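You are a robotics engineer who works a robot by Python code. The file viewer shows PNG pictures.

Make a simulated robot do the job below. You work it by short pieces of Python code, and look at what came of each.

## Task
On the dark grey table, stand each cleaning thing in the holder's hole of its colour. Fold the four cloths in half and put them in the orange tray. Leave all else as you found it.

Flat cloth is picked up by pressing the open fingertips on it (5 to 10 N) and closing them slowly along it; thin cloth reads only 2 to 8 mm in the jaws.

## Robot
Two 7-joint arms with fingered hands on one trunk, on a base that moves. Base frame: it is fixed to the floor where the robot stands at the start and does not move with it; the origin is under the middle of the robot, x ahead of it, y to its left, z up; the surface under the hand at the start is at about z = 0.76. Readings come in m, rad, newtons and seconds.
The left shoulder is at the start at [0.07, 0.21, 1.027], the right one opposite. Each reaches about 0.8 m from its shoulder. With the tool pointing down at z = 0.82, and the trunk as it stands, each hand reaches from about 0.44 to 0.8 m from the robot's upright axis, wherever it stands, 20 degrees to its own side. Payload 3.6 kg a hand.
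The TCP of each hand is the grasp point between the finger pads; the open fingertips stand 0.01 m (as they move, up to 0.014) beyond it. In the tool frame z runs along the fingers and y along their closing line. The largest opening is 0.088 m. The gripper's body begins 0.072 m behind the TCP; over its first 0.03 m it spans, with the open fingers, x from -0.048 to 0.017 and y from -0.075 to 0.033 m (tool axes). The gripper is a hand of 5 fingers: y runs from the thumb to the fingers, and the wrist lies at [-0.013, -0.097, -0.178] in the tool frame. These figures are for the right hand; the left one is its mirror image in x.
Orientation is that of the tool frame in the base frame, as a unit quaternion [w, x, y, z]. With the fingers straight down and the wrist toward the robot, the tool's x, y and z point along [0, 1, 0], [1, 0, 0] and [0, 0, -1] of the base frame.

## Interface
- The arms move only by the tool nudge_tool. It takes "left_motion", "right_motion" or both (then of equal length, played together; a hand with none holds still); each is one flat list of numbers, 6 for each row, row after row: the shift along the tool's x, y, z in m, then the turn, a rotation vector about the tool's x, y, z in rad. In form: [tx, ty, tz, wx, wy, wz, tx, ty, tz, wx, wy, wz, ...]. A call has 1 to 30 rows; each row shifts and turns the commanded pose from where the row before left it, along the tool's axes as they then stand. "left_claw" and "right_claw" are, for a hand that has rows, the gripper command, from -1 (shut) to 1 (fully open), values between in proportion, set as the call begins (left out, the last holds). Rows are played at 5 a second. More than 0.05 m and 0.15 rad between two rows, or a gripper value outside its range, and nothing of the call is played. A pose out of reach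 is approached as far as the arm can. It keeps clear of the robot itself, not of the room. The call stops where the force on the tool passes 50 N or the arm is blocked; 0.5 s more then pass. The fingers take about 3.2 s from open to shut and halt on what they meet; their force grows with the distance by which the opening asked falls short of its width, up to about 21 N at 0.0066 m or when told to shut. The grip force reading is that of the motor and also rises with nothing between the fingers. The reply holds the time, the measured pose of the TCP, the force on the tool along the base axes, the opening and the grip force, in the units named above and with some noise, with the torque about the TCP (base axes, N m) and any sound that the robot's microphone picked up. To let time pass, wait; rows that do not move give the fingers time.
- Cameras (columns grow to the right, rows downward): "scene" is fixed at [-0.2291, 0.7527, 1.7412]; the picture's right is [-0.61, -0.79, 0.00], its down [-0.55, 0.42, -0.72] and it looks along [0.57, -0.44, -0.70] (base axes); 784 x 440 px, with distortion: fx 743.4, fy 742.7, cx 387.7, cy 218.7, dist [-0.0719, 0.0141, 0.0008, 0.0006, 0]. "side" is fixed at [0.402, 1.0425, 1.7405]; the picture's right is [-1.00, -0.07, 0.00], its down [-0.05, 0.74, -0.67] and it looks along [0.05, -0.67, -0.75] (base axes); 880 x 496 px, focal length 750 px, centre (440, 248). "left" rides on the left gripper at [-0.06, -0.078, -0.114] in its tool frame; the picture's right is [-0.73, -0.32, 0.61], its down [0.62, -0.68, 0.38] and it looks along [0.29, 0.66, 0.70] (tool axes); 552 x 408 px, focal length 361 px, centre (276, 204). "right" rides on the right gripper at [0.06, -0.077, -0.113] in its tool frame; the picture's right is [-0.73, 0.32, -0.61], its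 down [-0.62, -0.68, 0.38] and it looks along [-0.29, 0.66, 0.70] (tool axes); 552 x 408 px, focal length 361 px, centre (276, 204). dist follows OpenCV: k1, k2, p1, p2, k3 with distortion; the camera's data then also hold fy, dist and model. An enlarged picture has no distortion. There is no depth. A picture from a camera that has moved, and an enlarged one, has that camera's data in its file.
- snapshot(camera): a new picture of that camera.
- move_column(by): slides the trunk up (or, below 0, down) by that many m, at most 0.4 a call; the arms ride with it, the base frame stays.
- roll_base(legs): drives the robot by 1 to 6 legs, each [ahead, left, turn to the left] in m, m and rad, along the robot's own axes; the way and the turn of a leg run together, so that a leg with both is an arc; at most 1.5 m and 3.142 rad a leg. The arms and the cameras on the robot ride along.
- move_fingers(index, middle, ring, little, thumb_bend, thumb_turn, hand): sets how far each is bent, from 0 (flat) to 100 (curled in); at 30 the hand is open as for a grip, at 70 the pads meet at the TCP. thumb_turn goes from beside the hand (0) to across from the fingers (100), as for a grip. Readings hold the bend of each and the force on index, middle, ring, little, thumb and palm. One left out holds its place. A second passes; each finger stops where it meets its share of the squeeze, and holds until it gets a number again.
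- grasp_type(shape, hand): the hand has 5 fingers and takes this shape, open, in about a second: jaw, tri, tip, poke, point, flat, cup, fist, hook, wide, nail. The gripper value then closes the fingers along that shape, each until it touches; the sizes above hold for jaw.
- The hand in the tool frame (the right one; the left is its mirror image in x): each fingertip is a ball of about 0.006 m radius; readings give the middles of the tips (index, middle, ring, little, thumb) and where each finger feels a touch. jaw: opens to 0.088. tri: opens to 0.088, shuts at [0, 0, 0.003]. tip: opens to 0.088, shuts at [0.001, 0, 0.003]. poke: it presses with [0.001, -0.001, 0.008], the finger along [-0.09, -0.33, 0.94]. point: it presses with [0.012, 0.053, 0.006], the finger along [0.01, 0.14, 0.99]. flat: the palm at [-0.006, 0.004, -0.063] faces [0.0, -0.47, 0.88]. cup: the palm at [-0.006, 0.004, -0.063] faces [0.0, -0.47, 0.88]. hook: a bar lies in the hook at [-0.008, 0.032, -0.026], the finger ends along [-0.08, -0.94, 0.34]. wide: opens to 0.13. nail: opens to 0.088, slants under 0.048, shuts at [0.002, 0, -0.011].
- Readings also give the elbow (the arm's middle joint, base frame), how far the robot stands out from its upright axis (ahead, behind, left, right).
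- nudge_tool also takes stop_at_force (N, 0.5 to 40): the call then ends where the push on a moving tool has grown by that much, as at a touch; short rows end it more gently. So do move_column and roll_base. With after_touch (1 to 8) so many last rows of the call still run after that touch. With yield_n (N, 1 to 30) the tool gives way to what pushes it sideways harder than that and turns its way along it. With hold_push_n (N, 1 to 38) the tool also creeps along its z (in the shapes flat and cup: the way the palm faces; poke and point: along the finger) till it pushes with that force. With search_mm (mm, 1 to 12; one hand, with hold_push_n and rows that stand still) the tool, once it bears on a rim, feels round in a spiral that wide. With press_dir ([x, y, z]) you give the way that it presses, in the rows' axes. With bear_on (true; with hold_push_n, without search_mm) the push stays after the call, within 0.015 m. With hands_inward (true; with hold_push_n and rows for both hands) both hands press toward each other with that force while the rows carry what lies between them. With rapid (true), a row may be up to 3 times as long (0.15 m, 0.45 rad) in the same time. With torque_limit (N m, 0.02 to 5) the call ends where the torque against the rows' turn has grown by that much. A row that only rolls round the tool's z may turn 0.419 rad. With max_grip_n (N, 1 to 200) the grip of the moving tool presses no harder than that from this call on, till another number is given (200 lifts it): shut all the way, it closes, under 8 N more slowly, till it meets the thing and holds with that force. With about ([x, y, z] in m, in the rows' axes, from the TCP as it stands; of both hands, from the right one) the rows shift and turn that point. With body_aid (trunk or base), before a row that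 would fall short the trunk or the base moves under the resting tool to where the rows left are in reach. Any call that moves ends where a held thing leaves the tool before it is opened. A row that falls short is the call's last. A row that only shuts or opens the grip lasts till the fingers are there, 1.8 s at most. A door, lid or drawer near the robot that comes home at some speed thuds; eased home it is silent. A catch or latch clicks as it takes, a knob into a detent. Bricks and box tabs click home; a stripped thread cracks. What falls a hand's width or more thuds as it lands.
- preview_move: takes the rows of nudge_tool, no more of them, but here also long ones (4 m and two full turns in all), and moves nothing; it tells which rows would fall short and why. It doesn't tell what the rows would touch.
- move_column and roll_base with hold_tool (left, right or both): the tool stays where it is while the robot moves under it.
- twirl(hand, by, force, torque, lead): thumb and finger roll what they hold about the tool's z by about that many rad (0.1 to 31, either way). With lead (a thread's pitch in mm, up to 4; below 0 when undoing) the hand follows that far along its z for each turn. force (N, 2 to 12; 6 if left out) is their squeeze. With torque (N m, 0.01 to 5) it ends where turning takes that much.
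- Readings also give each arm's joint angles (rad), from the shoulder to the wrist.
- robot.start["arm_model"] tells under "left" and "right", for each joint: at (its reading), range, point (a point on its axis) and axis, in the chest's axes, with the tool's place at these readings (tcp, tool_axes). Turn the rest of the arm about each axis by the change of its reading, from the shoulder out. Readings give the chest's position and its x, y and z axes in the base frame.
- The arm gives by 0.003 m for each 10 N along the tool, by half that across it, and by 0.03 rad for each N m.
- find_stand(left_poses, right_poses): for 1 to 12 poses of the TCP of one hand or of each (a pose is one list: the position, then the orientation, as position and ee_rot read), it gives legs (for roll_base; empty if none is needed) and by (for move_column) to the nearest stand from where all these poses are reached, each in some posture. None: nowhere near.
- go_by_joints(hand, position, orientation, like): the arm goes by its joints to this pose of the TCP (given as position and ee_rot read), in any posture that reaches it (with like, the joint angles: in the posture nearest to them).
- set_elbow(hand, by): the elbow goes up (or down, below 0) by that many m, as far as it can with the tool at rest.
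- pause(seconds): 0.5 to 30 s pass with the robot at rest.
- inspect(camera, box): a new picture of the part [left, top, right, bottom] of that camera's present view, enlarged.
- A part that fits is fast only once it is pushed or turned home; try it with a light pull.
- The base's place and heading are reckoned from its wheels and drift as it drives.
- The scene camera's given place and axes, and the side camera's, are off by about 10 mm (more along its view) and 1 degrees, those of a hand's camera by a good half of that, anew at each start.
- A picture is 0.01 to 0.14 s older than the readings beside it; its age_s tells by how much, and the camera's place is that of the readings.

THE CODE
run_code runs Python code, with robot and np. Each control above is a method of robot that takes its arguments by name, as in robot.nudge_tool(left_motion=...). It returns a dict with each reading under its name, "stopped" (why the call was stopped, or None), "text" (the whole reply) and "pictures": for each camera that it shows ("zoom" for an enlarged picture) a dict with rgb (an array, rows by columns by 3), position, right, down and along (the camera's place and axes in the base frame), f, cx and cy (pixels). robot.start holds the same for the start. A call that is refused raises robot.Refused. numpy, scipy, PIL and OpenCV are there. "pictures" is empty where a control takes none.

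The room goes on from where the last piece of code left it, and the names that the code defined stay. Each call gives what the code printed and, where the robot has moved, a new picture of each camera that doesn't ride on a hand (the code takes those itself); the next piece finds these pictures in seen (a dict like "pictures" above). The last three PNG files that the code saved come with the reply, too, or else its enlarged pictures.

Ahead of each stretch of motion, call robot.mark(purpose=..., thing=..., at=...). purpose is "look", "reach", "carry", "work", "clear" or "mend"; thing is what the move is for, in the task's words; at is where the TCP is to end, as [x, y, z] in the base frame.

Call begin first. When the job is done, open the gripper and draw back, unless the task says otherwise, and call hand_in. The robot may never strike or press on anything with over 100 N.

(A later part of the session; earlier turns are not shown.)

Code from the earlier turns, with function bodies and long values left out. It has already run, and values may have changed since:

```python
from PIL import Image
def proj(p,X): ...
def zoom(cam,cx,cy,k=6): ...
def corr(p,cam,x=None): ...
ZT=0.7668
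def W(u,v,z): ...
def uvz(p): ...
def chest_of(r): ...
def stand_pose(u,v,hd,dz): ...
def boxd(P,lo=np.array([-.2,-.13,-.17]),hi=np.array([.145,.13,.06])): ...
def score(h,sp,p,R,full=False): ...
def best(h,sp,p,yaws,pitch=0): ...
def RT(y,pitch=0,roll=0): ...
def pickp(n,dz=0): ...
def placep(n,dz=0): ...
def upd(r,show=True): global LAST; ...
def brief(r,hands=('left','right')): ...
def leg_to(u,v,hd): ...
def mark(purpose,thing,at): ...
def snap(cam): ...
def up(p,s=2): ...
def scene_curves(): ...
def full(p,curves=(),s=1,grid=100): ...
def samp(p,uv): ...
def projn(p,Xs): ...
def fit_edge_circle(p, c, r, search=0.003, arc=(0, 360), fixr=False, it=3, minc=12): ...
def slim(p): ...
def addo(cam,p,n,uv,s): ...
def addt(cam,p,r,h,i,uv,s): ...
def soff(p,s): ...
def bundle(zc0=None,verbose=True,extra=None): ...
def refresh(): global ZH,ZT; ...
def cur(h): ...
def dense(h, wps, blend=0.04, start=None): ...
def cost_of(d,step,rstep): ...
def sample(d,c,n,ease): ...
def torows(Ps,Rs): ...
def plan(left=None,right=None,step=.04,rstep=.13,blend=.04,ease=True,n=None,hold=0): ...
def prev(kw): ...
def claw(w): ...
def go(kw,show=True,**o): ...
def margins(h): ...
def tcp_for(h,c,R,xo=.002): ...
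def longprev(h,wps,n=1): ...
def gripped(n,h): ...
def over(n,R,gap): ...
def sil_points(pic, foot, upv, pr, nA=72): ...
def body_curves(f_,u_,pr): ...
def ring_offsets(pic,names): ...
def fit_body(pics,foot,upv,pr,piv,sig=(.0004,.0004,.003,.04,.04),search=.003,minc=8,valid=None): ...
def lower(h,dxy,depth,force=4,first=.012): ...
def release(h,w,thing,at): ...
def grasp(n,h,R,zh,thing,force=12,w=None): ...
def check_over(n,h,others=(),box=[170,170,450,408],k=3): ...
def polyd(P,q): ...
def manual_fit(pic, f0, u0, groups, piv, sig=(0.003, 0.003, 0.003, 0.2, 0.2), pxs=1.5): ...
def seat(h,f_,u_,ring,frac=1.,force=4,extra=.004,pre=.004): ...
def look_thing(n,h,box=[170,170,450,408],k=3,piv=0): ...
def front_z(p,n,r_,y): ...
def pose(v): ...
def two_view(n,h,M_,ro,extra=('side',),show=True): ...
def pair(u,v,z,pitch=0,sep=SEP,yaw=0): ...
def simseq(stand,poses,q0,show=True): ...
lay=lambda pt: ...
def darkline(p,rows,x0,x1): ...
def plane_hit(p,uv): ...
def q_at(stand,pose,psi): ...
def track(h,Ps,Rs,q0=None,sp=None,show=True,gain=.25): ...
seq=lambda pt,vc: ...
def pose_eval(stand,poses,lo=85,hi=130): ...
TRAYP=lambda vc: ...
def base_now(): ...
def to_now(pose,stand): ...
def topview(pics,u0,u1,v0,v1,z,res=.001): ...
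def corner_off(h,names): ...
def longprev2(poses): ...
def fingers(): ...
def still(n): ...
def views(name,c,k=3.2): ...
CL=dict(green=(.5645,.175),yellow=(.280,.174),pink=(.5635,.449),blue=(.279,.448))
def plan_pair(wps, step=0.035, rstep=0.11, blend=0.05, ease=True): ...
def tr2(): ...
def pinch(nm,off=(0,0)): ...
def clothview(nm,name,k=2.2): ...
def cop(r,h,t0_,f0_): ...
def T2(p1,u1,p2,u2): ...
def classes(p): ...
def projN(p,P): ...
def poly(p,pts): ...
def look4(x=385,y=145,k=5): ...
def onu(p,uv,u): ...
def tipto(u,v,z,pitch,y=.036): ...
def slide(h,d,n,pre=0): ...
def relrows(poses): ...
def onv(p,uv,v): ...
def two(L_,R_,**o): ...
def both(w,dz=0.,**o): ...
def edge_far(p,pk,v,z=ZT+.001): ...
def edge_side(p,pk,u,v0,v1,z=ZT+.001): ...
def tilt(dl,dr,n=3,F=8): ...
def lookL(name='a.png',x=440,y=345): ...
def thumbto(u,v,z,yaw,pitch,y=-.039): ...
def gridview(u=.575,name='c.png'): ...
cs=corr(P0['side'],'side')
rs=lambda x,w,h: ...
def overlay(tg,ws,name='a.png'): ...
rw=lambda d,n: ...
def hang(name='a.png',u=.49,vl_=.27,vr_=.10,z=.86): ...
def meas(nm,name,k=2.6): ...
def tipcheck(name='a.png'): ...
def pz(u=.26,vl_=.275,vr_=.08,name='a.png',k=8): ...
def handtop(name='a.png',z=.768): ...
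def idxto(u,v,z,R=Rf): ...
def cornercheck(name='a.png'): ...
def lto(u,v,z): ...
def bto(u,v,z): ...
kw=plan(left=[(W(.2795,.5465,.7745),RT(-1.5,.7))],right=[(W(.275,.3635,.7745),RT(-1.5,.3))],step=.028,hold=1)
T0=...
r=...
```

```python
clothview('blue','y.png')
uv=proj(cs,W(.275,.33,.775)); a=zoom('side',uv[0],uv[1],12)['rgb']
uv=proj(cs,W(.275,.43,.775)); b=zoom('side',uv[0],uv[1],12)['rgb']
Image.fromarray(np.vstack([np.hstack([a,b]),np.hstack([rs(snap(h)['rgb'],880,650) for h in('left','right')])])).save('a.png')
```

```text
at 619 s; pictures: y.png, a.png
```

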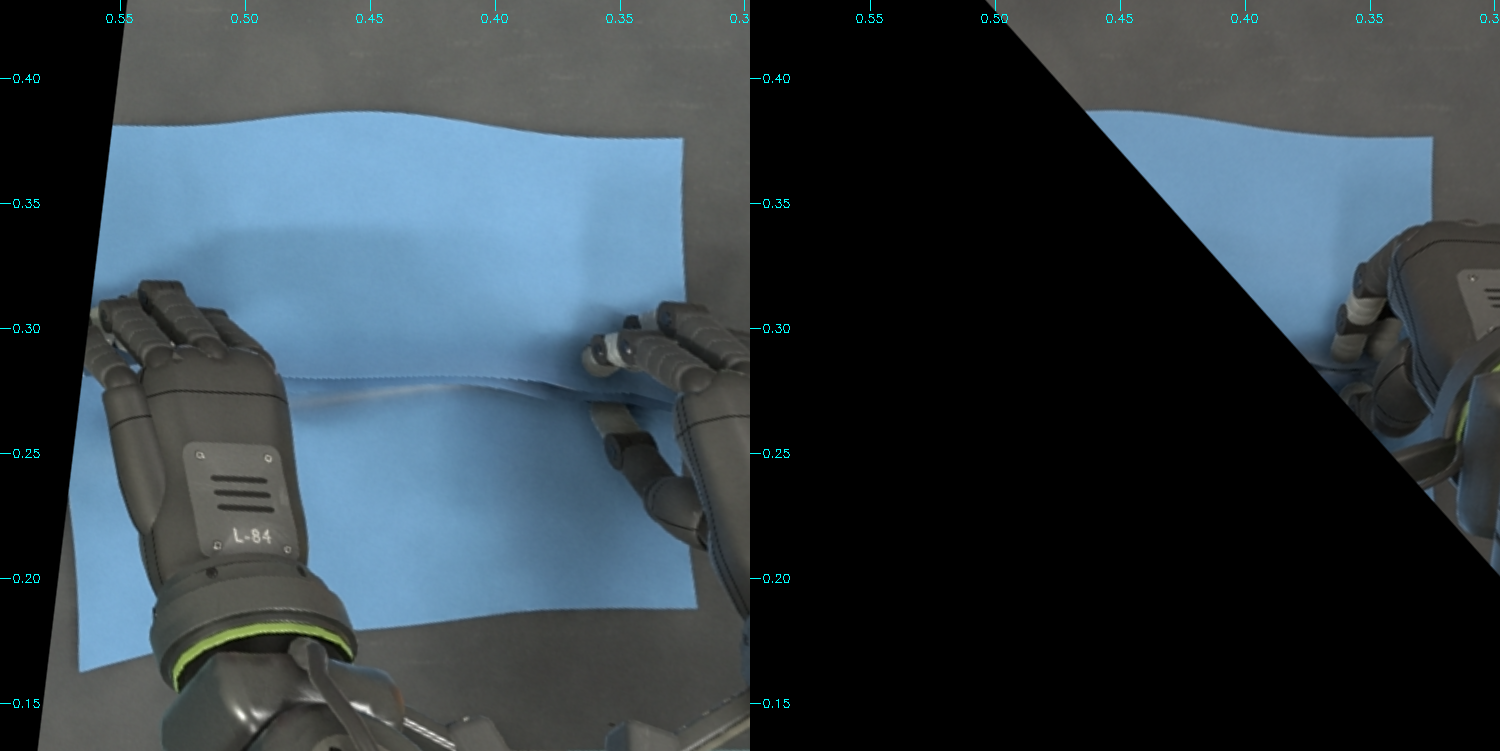

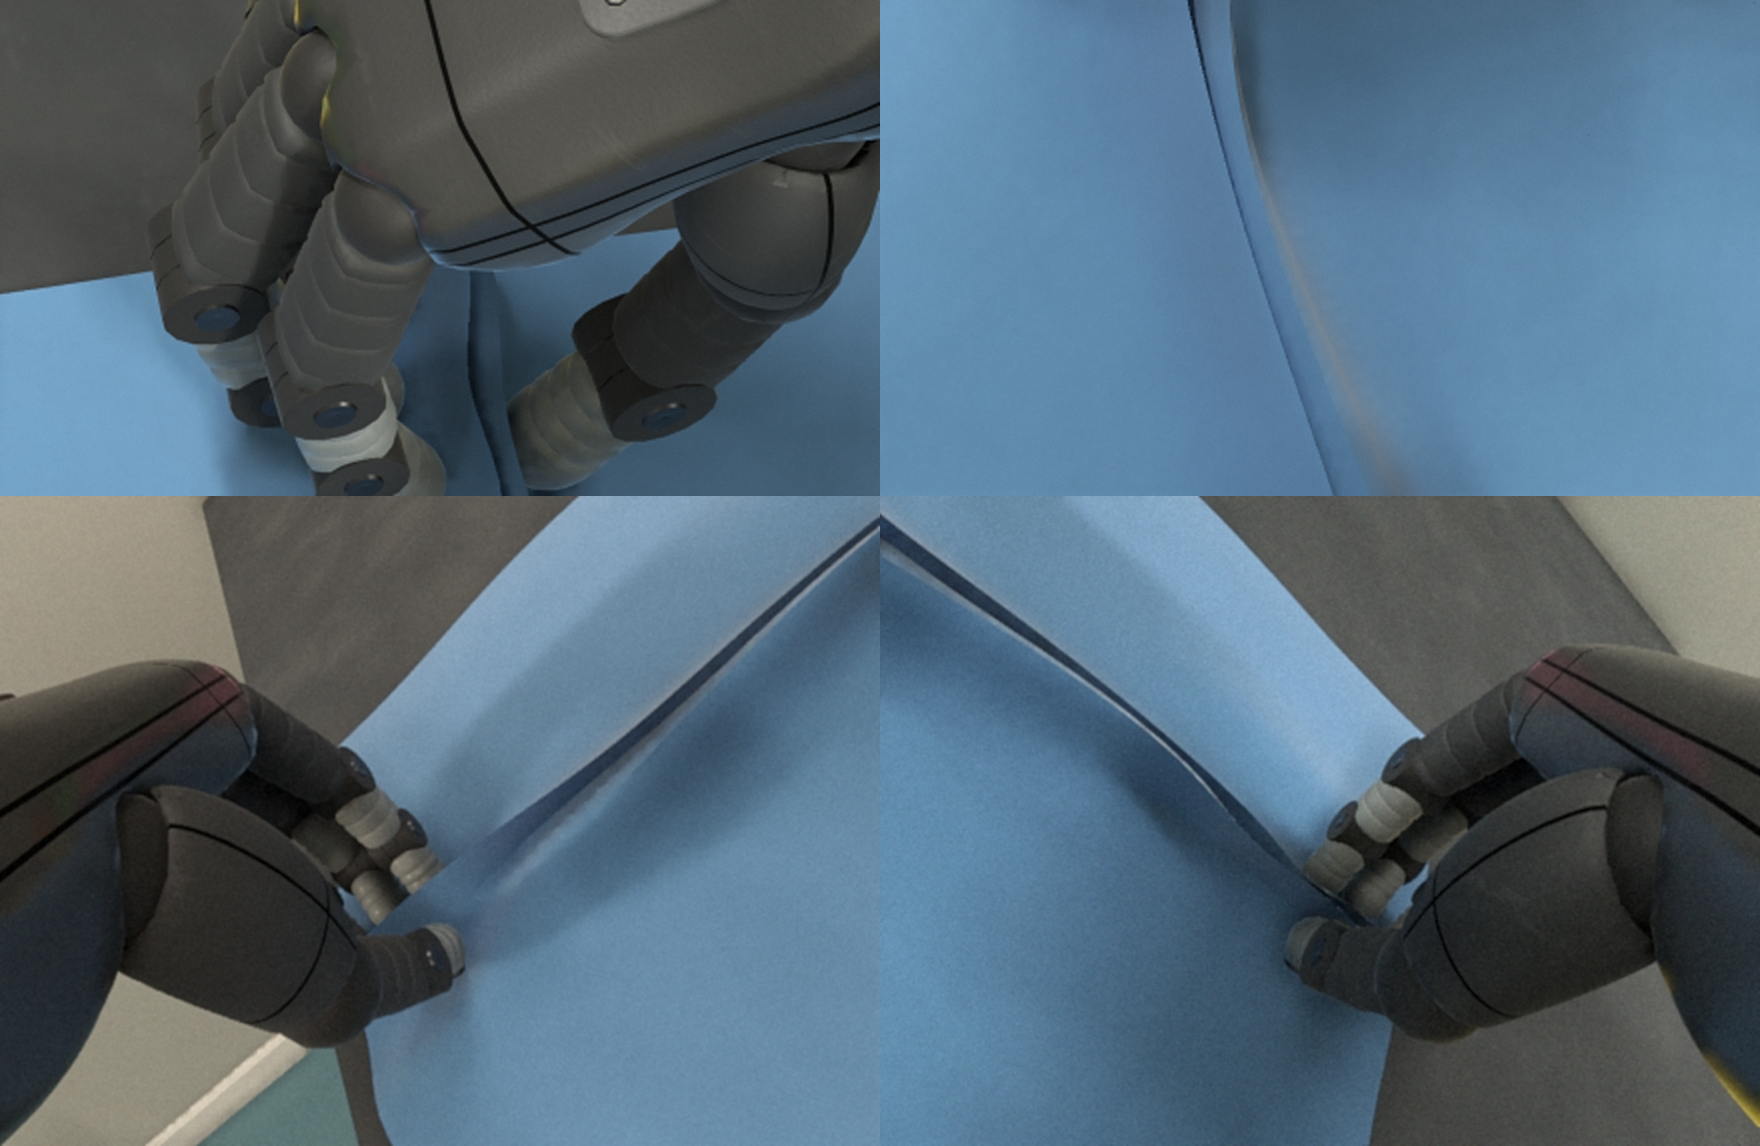

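```python
mark('mend','blue cloth',W(.2705,.546,.771))
go(plan(left=[(W(.2808,.546,.776),RT(-1.5,1.4))],n=1,ease=False),show=False)
r=go(plan(left=[(W(.2705,.546,.7765),RT(-1.5,1.6)),(W(.2705,.546,.773),RT(-1.5,1.6))],n=4,ease=False),left_claw=claw(.031),show=False)
T0['left']=(np.array(r['left_torque']),np.array(r['left_wrist_force']))
r=go(dict(left_motion=rw(0,5),right_motion=rw(.4,5)),hold_push_n=7); fingers()
[cop(r,h,*T0[h]) for h in('left','right')]
clothview('blue','y.png'); pz(.28,.50,.35)
```

```text
t 622.7 stopped: None
  > left joints allow a turn about the tool's z of: [0.873, -1.92]
  > right joints allow a turn about the tool's z of: [0.698, -1.222]
  left uvz [0.2697 0.5455 0.7718] yaw -1.6 tilt 1.3 F [0.1, 0.5, 8.2] w 0.0304 g 0.0 q [1.32, 1.11, -2.12, 1.93, 0.22, -0.77, 1.68] elb [0.042 0.746 1.136]
  right uvz [0.2762 0.3632 0.7702] yaw -1.6 tilt 1.6 F [-0.7, -0.3, 7.0] w 0.015 g 0.2 q [1.18, -0.03, -1.93, 1.39, -2.64, 1.23, -1.36] elb [0.122 0.091 1.066]
  left tips [[-0.005, 0.022, 0.0025], [0.0093, 0.0221, 0.0029], [0.0234, 0.0215, 0.0005], [-0.0004, -0.0219, 0.0025]] f [0.0, 0.0, 0.0, 0.0, 0.0, 0.1]
  right tips [[0.0054, 0.0119, 0.0028], [-0.0092, 0.0134, 0.0031], [-0.023, 0.0062, 0.0002], [-0.0001, -0.0127, 0.0022]] f [0.1, 0.0, 0.0, 0.0, 0.0, 0.0]
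left force [0.  0.1 7.7] torque [ 0.    0.27 -0.02] centre of pressure along u -0.036
right force [-1.2 -0.3  6. ] torque [ 0.02 -0.01 -0.04] centre of pressure along u 0.004
at 623 s; pictures: scene, side, y.png, a.png
```

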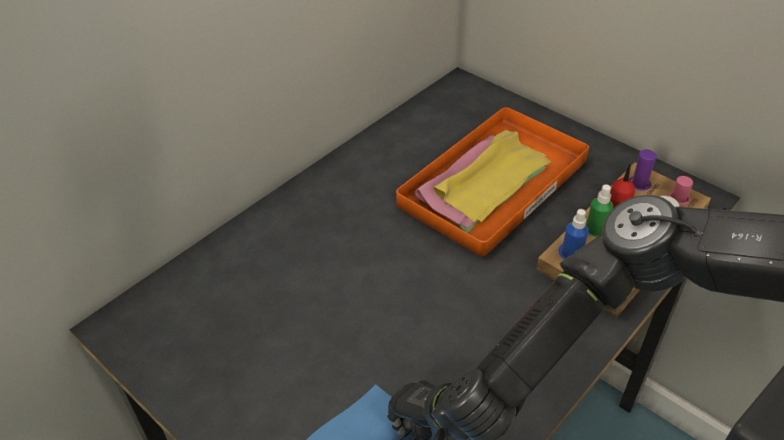

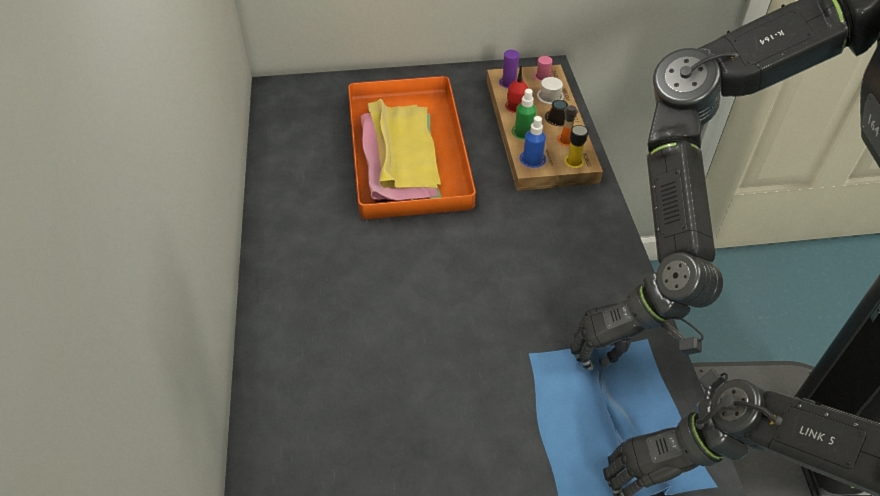

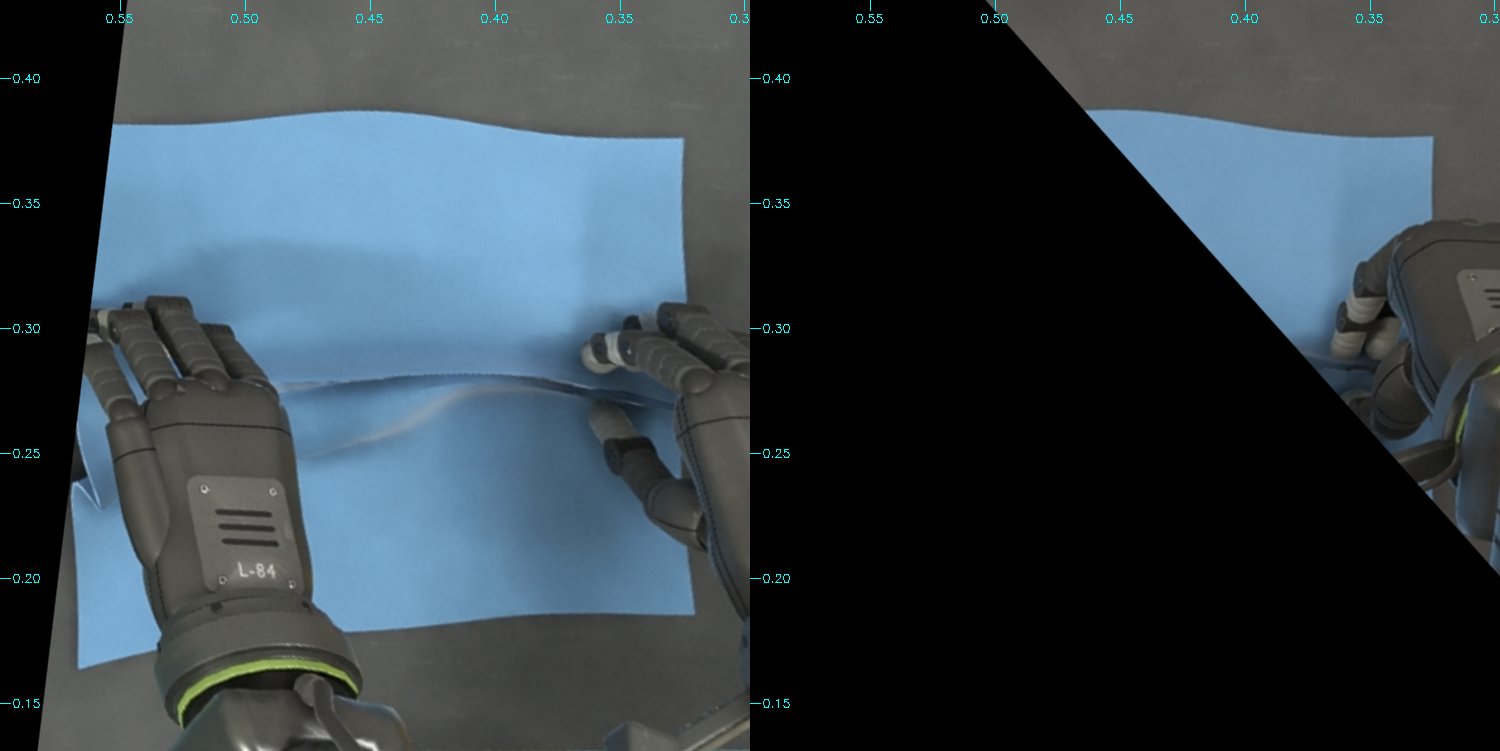

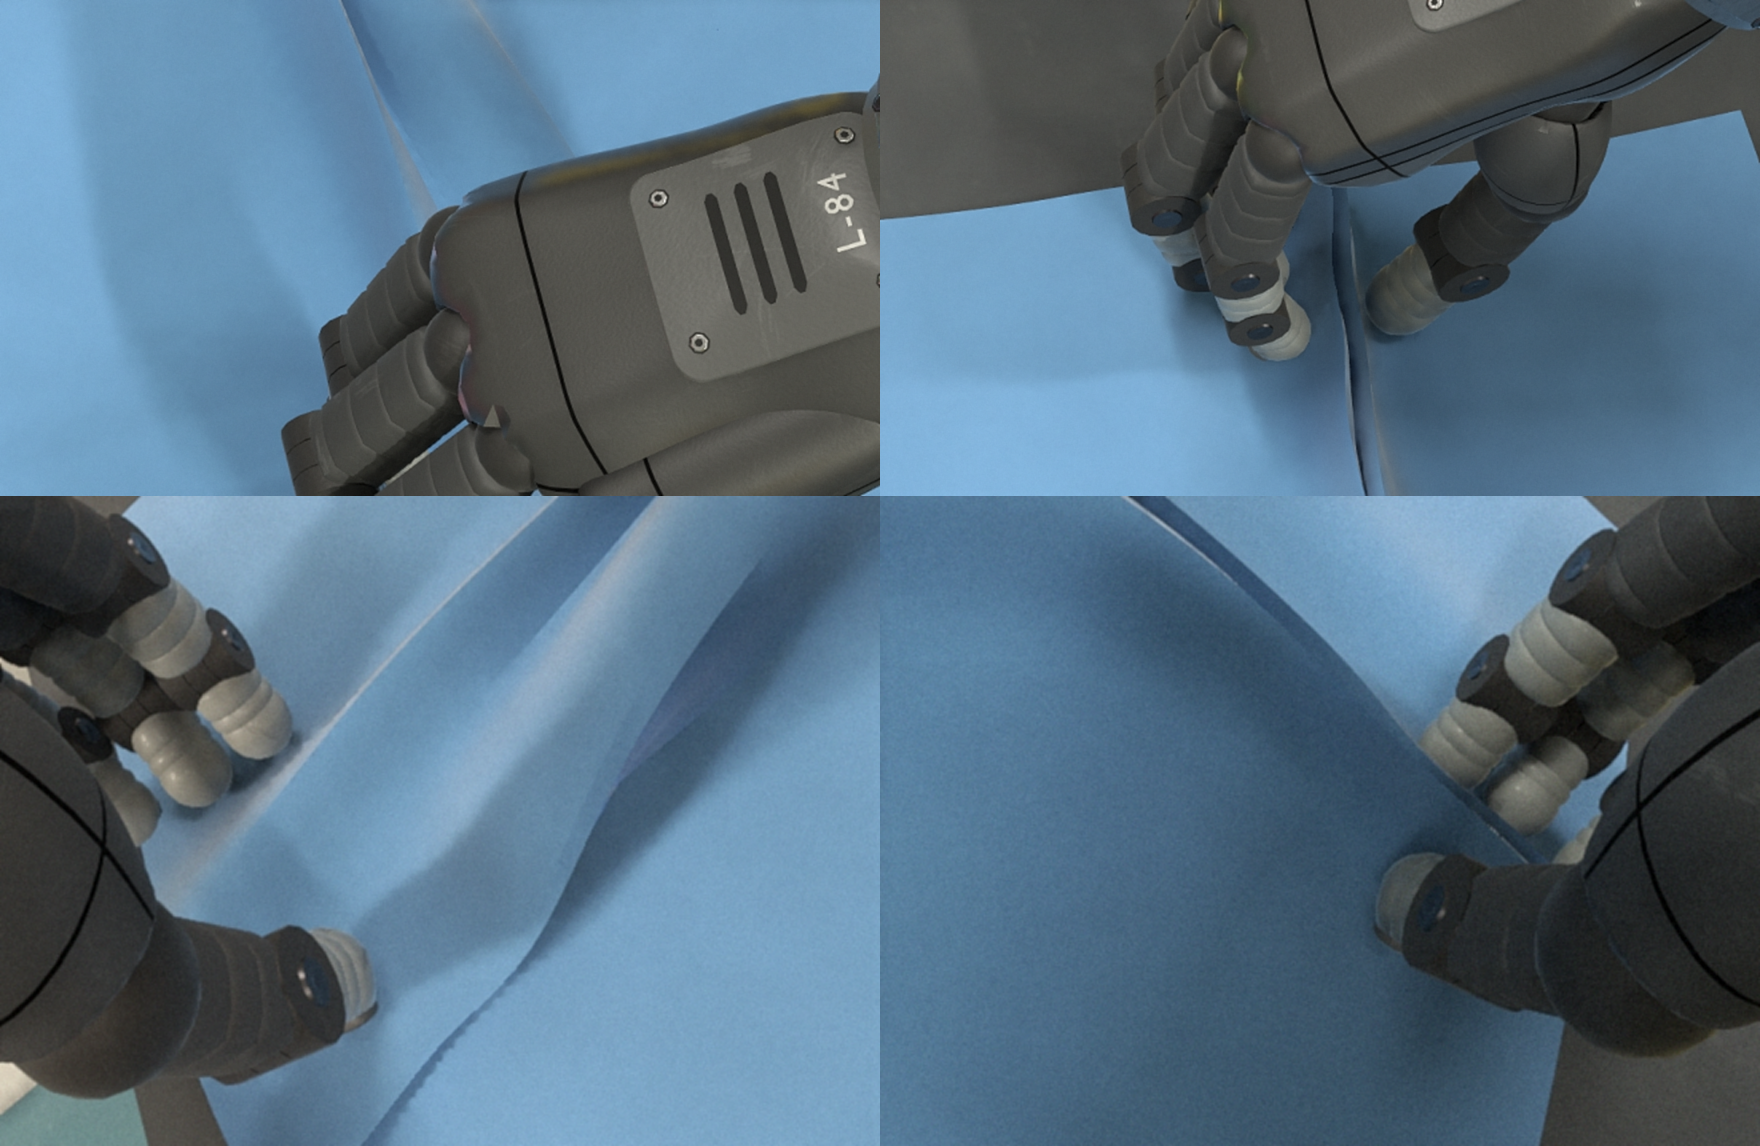

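```python
pz(.27,.545,.363,'a.png',8)
ps=clothview('blue','y.png')
print(T0, CL['blue'])
for h in('left','right'): print(h,uvz(cur(h)[0]).round(4))
```

```text
{'left': (array([-0.05,  0.03, -0.04]), array([0.1, 0.4, 0.5])), 'right': (array([-0.03,  0.1 ,  0.01]), array([0.4, 0.2, 1. ]))} (0.2815, 0.448)
left [0.2697 0.5455 0.7718]
right [0.2762 0.3632 0.7702]
at 623 s; pictures: a.png, y.png
```

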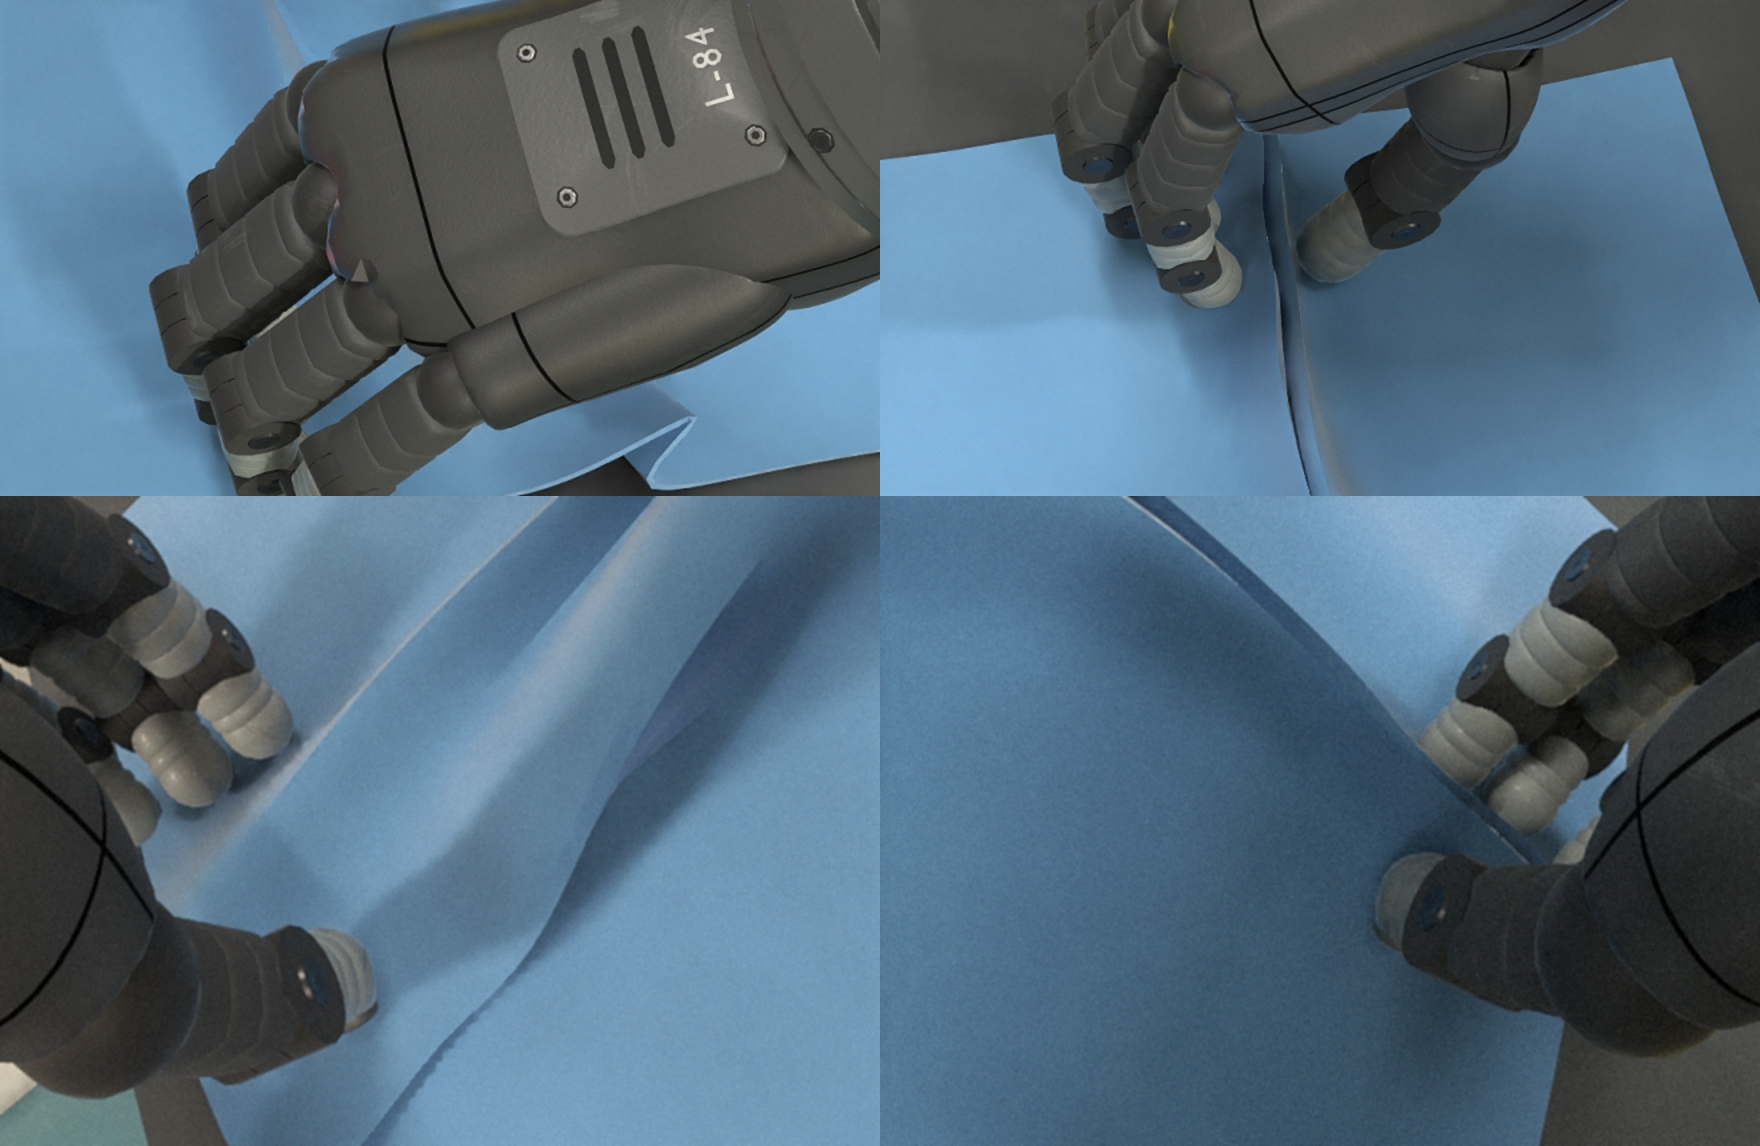

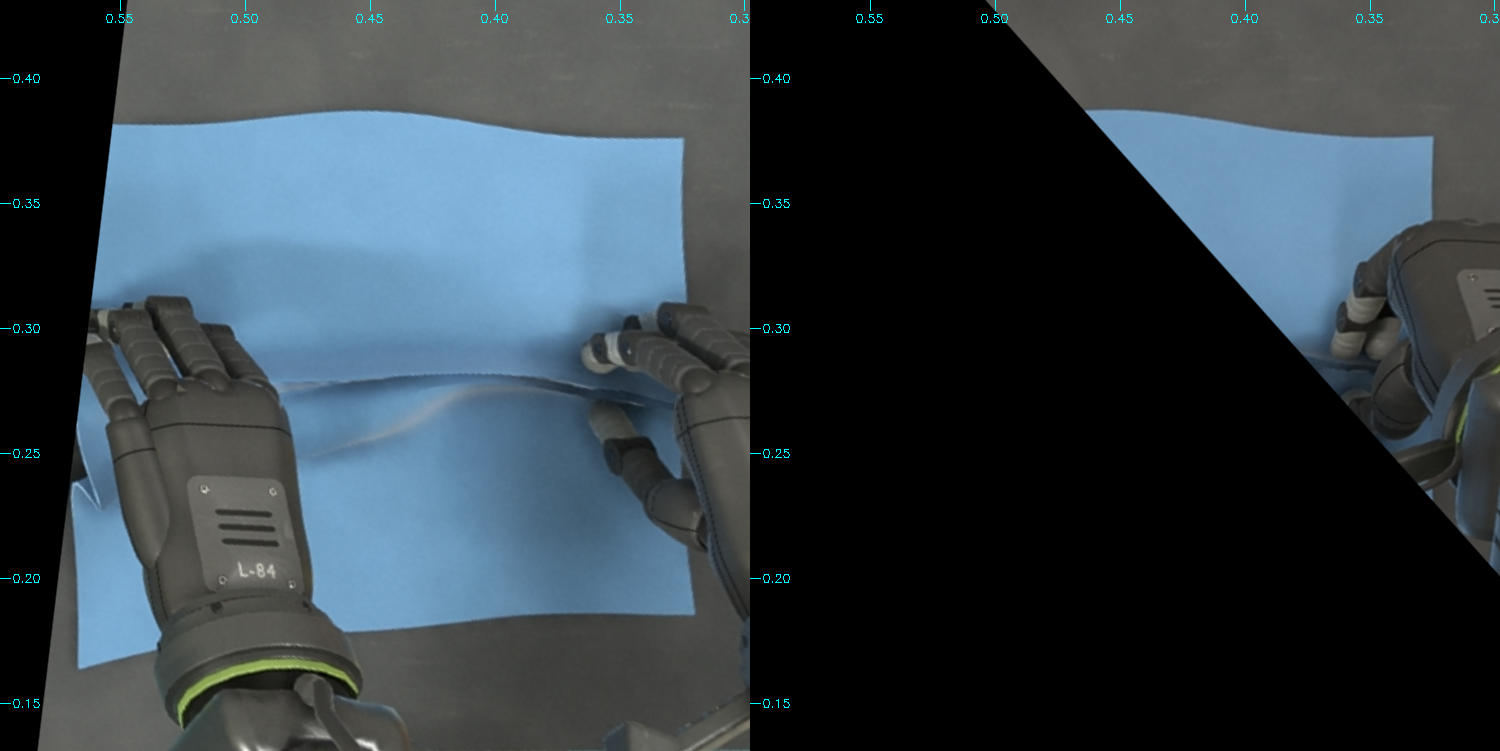

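```python
pl,Rl=cur('left'); u0,v0,z0=uvz(pl)
tgt=W(.2555,v0,.7715)
mark('mend','blue cloth',tgt)
pts=[W(u0,v0,z0+.010),W(u0-.003,v0,z0+.019),W(.2575,v0,z0+.018),W(.2555,v0,z0+.009),W(.2555,v0,z0+.002)]
rows=[];p=pl
for q in pts: rows+=list(Rl.T@(q-p))+[0,0,0]; p=q
r=go(dict(left_motion=[float(x) for x in rows]))
r=go(dict(left_motion=[0.]*18),hold_push_n=8)
cop(r,'left',*T0['left']); cop(r,'right',*T0['right']); fingers()
pz(.26,.545,.363,'a.png',7)
```

```text
t 624.3 stopped: None
  > left joints allow a turn about the tool's z of: [5.934, -1.745]
  left uvz [0.2556 0.5457 0.7718] yaw -1.6 tilt 1.4 F [0.1, 0.6, 4.4] w 0.0321 g 0.1 q [1.29, 1.14, -2.1, 1.98, 0.18, -0.8, 1.69] elb [0.034 0.751 1.135]
t 625.2 stopped: None
  > left joints allow a turn about the tool's z of: [0.873, -1.745]
  left uvz [0.2553 0.5454 0.7717] yaw -1.6 tilt 1.3 F [-0.3, 0.8, 9.7] w 0.0315 g 0.0 q [1.29, 1.14, -2.1, 1.98, 0.18, -0.8, 1.69] elb [0.034 0.751 1.134]
left force [-0.3  0.5  9.2] torque [ 0.01  0.27 -0.02] centre of pressure along u -0.029
right force [-0.7  0.1  5.7] torque [ 0.03 -0.01 -0.02] centre of pressure along u 0.002
  left tips [[-0.005, 0.022, 0.0025], [0.0093, 0.0221, 0.0029], [0.0234, 0.0215, 0.0005], [-0.0001, -0.0234, 0.0031]] f [0.0, 0.1, 0.0, 0.0, 0.0, 0.0]
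  right tips [[0.0054, 0.0119, 0.0028], [-0.0092, 0.0134, 0.0031], [-0.023, 0.0062, 0.0002], [-0.0001, -0.0127, 0.0022]] f [0.1, 0.0, 0.0, 0.0, 0.0, 0.1]
at 625 s; pictures: scene, side, a.png
```

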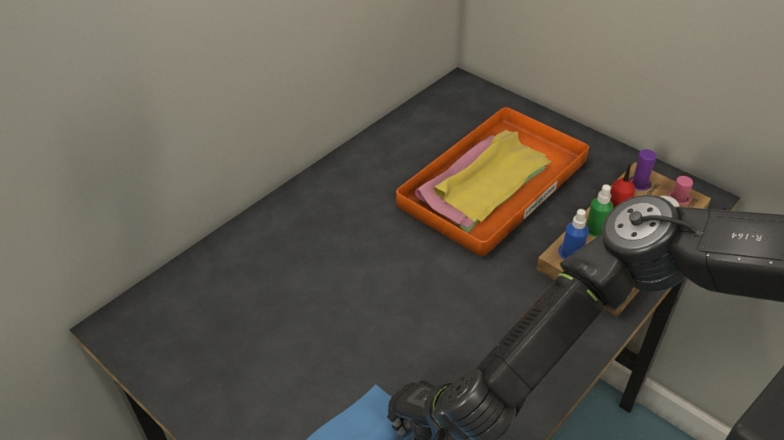

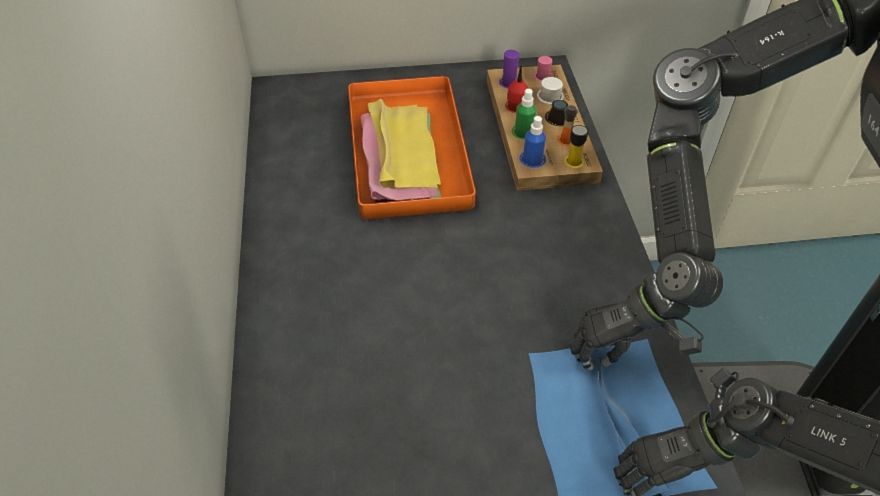

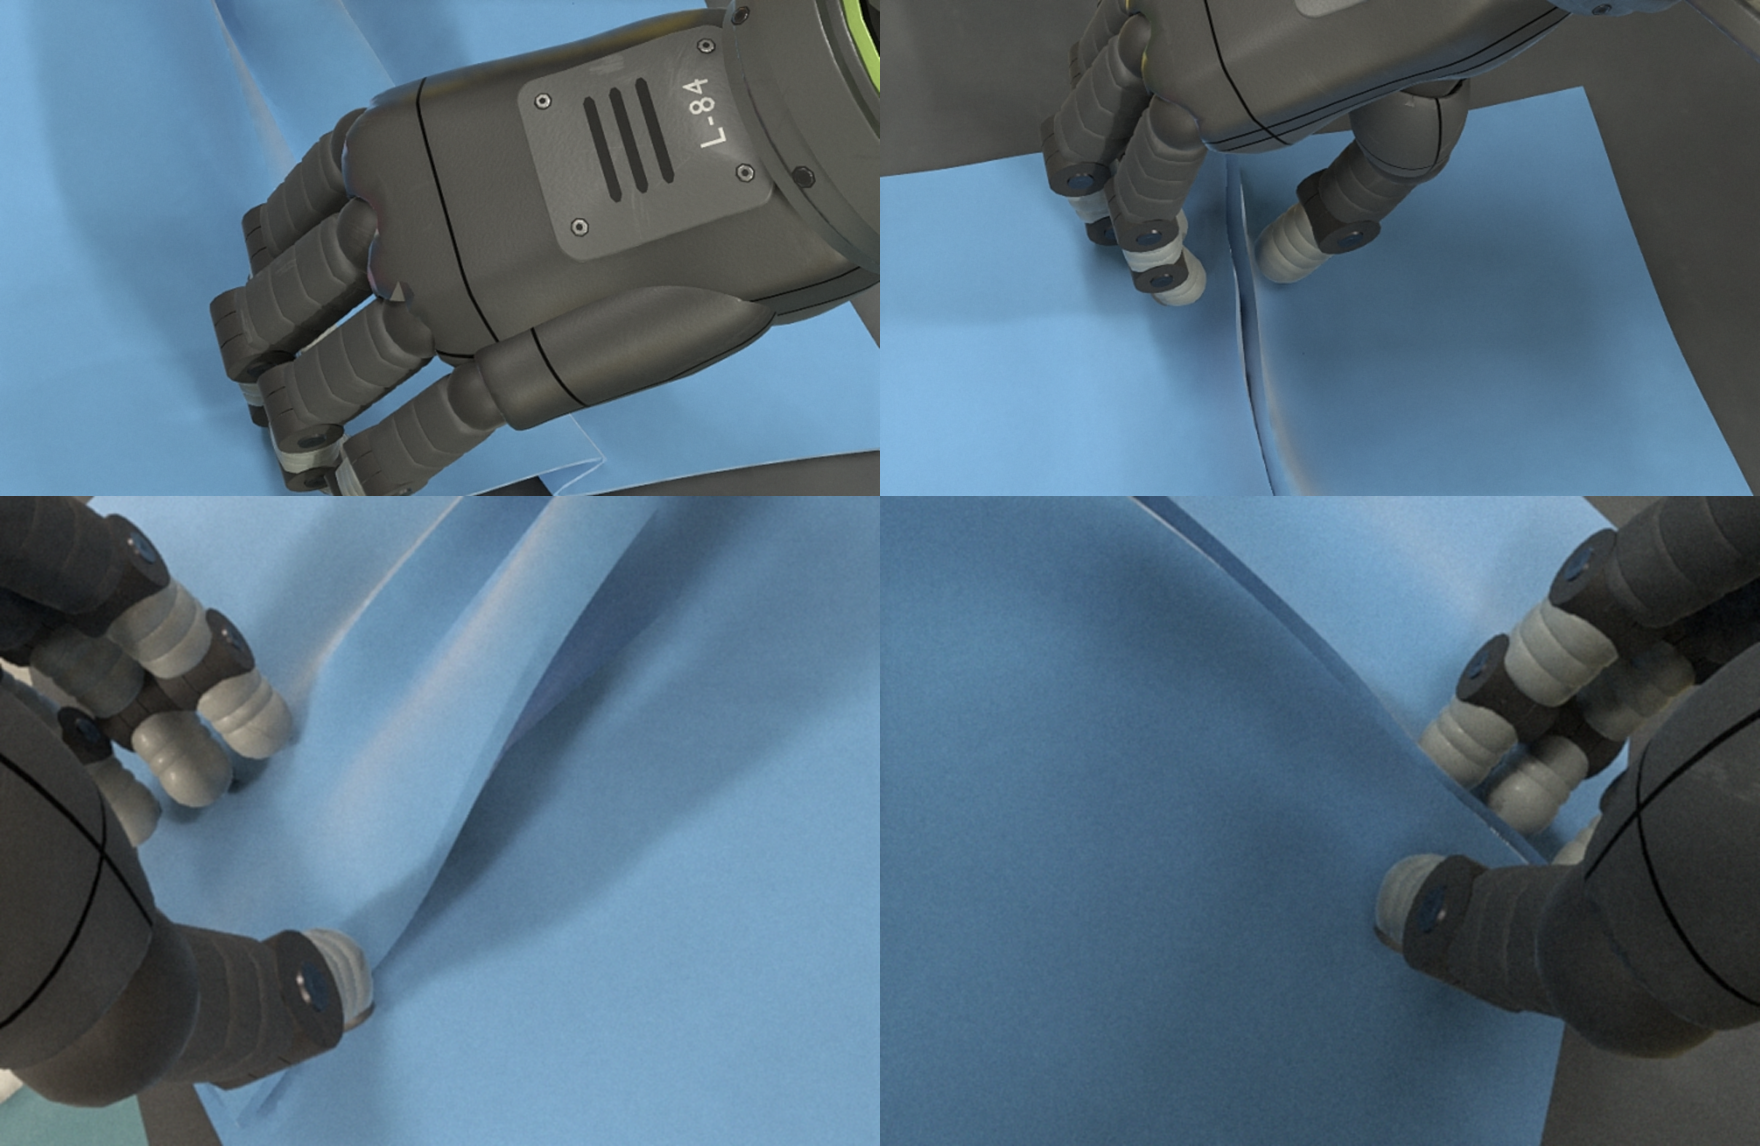

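```python
mark('work','blue cloth',cur('left')[0])
r=go(dict(left_motion=rw(-1.2,2)),hold_push_n=9)
cop(r,'left',*T0['left'])
r=go(dict(left_motion=[0.]*6*5),hold_push_n=9,left_claw=claw(.015))
cop(r,'left',*T0['left']); cop(r,'right',*T0['right']); fingers()
pz(.26,.545,.363,'a.png',7)
```

```text
t 626.2 stopped: None
  > left joints allow a turn about the tool's z of: [0.698, -1.745]
  left uvz [0.2559 0.5458 0.7715] yaw -1.6 tilt 0.4 F [-0.3, 1.1, 7.3] w 0.0315 g 0.2 q [1.3, 1.14, -2.11, 1.97, 0.22, -0.79, 1.67] elb [0.035 0.751 1.136]
left force [-0.3  0.8  6.8] torque [-0.02  0.19 -0.03] centre of pressure along u -0.027
t 628.4 stopped: None
  > left joints allow a turn about the tool's z of: [0.698, -1.745]
  left uvz [0.2568 0.5452 0.7701] yaw -1.6 tilt 0.8 F [1.6, 0.4, 10.5] w 0.0078 g 0.7 q [1.29, 1.13, -2.1, 1.97, 0.2, -0.79, 1.68] elb [0.036 0.749 1.134]
left force [ 1.5 -0.3 10. ] torque [-0.01  0.03 -0.02] centre of pressure along u -0.005
right force [-1.4  0.5  6.2] torque [-0.02 -0.04 -0.06] centre of pressure along u 0.008
  left tips [[-0.0052, 0.0075, 0.0037], [0.0094, 0.0096, 0.0033], [0.0232, 0.0053, 0.0008], [-0.0006, -0.0047, 0.0007]] f [0.0, 0.0, 0.1, 0.0, 0.0, 0.0]
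  right tips [[0.0054, 0.0119, 0.0028], [-0.0092, 0.0134, 0.0031], [-0.023, 0.0062, 0.0002], [-0.0001, -0.0127, 0.0022]] f [0.0, 0.1, 0.0, 0.0, 0.0, 0.0]
at 628 s; pictures: scene, side, a.png
```

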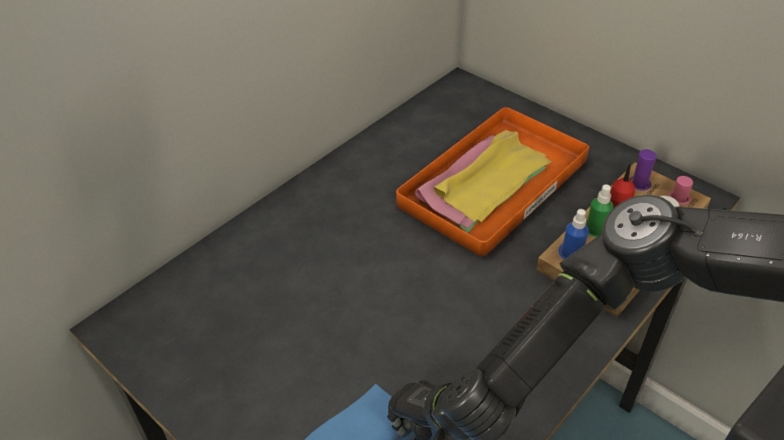

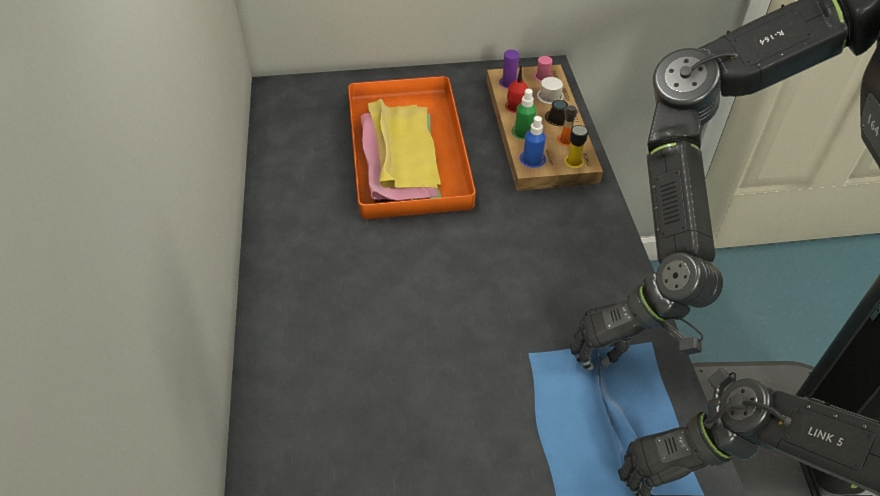

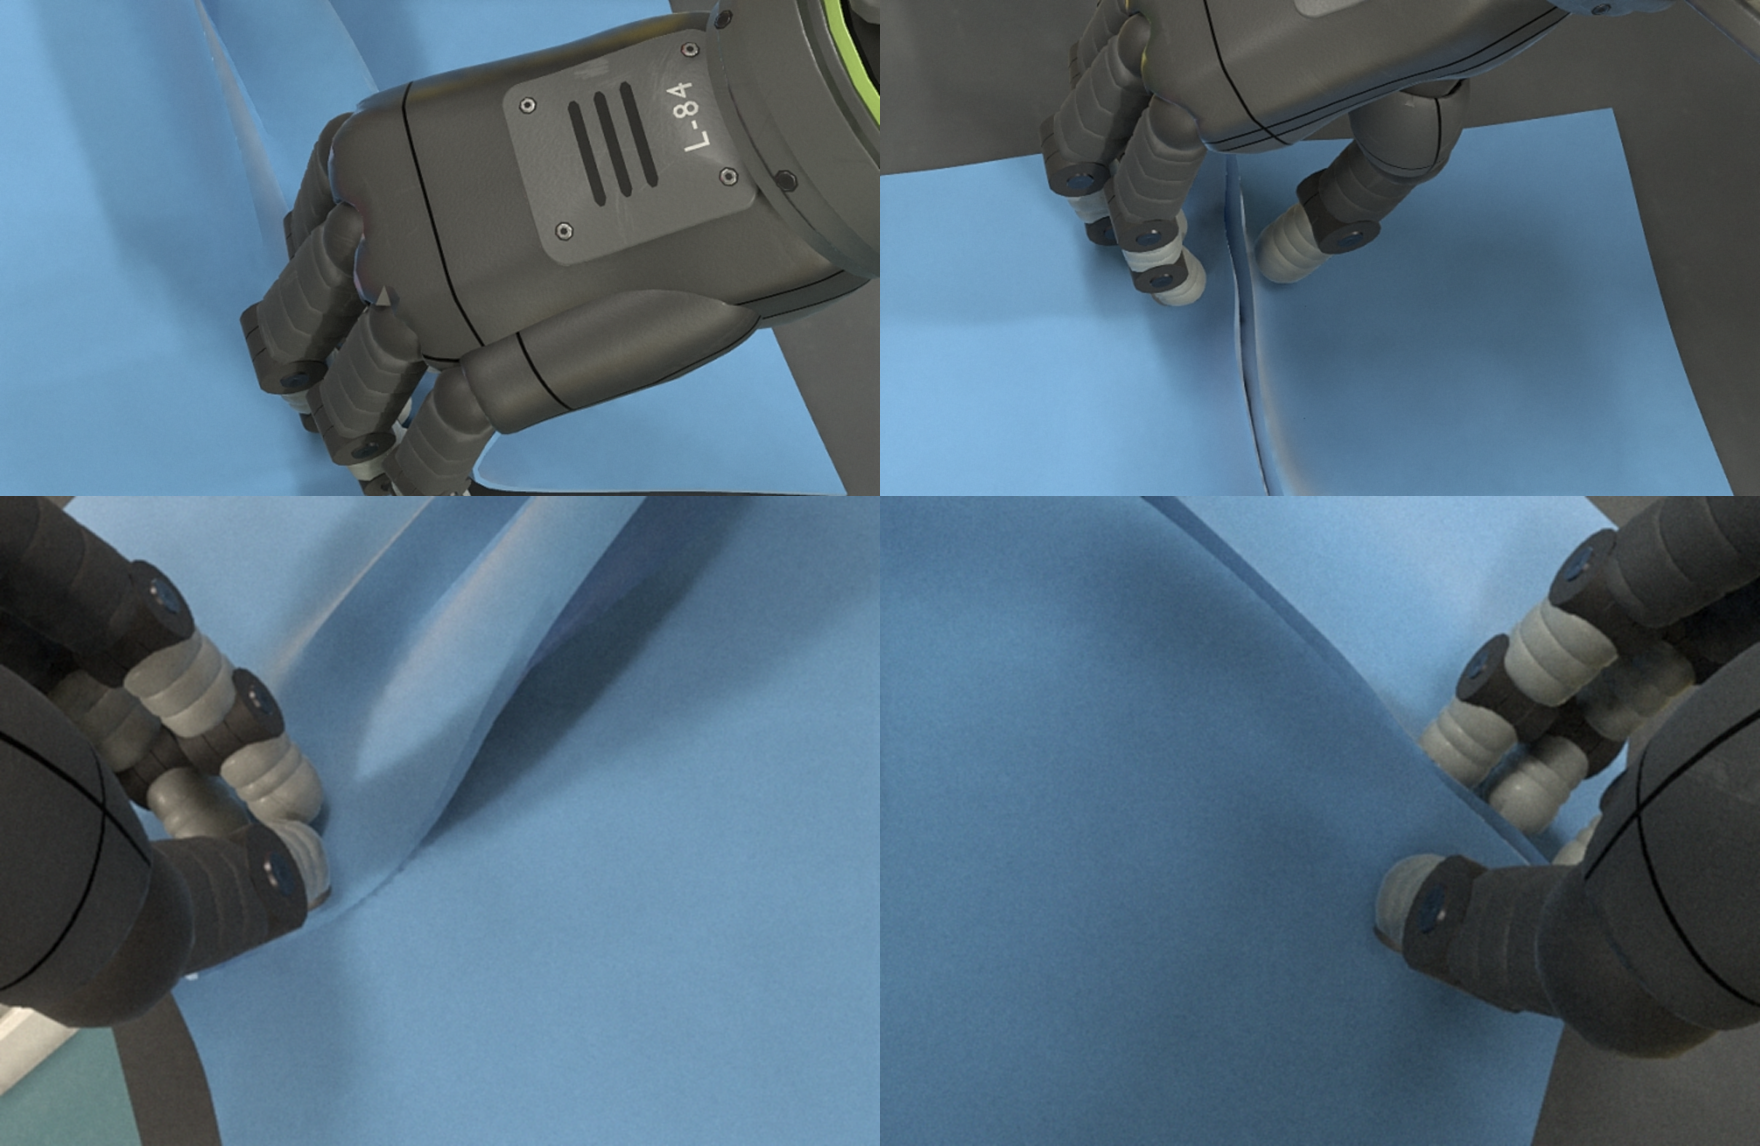

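```python
a=corr(zoom('side',620,430,3.5),'side'); l=snap('left'); r_=snap('right')
tv=topview([a,l,r_],.14,.42,.30,.60,ZT+.001,.00045)
Image.fromarray(np.hstack(tv)).save('y.png')
Image.fromarray(np.vstack([rs(a['rgb'],1400,790),np.hstack([rs(l['rgb'],700,517),rs(r_['rgb'],700,517)])])).save('a.png')
```

```text
at 628 s; pictures: a.png
```

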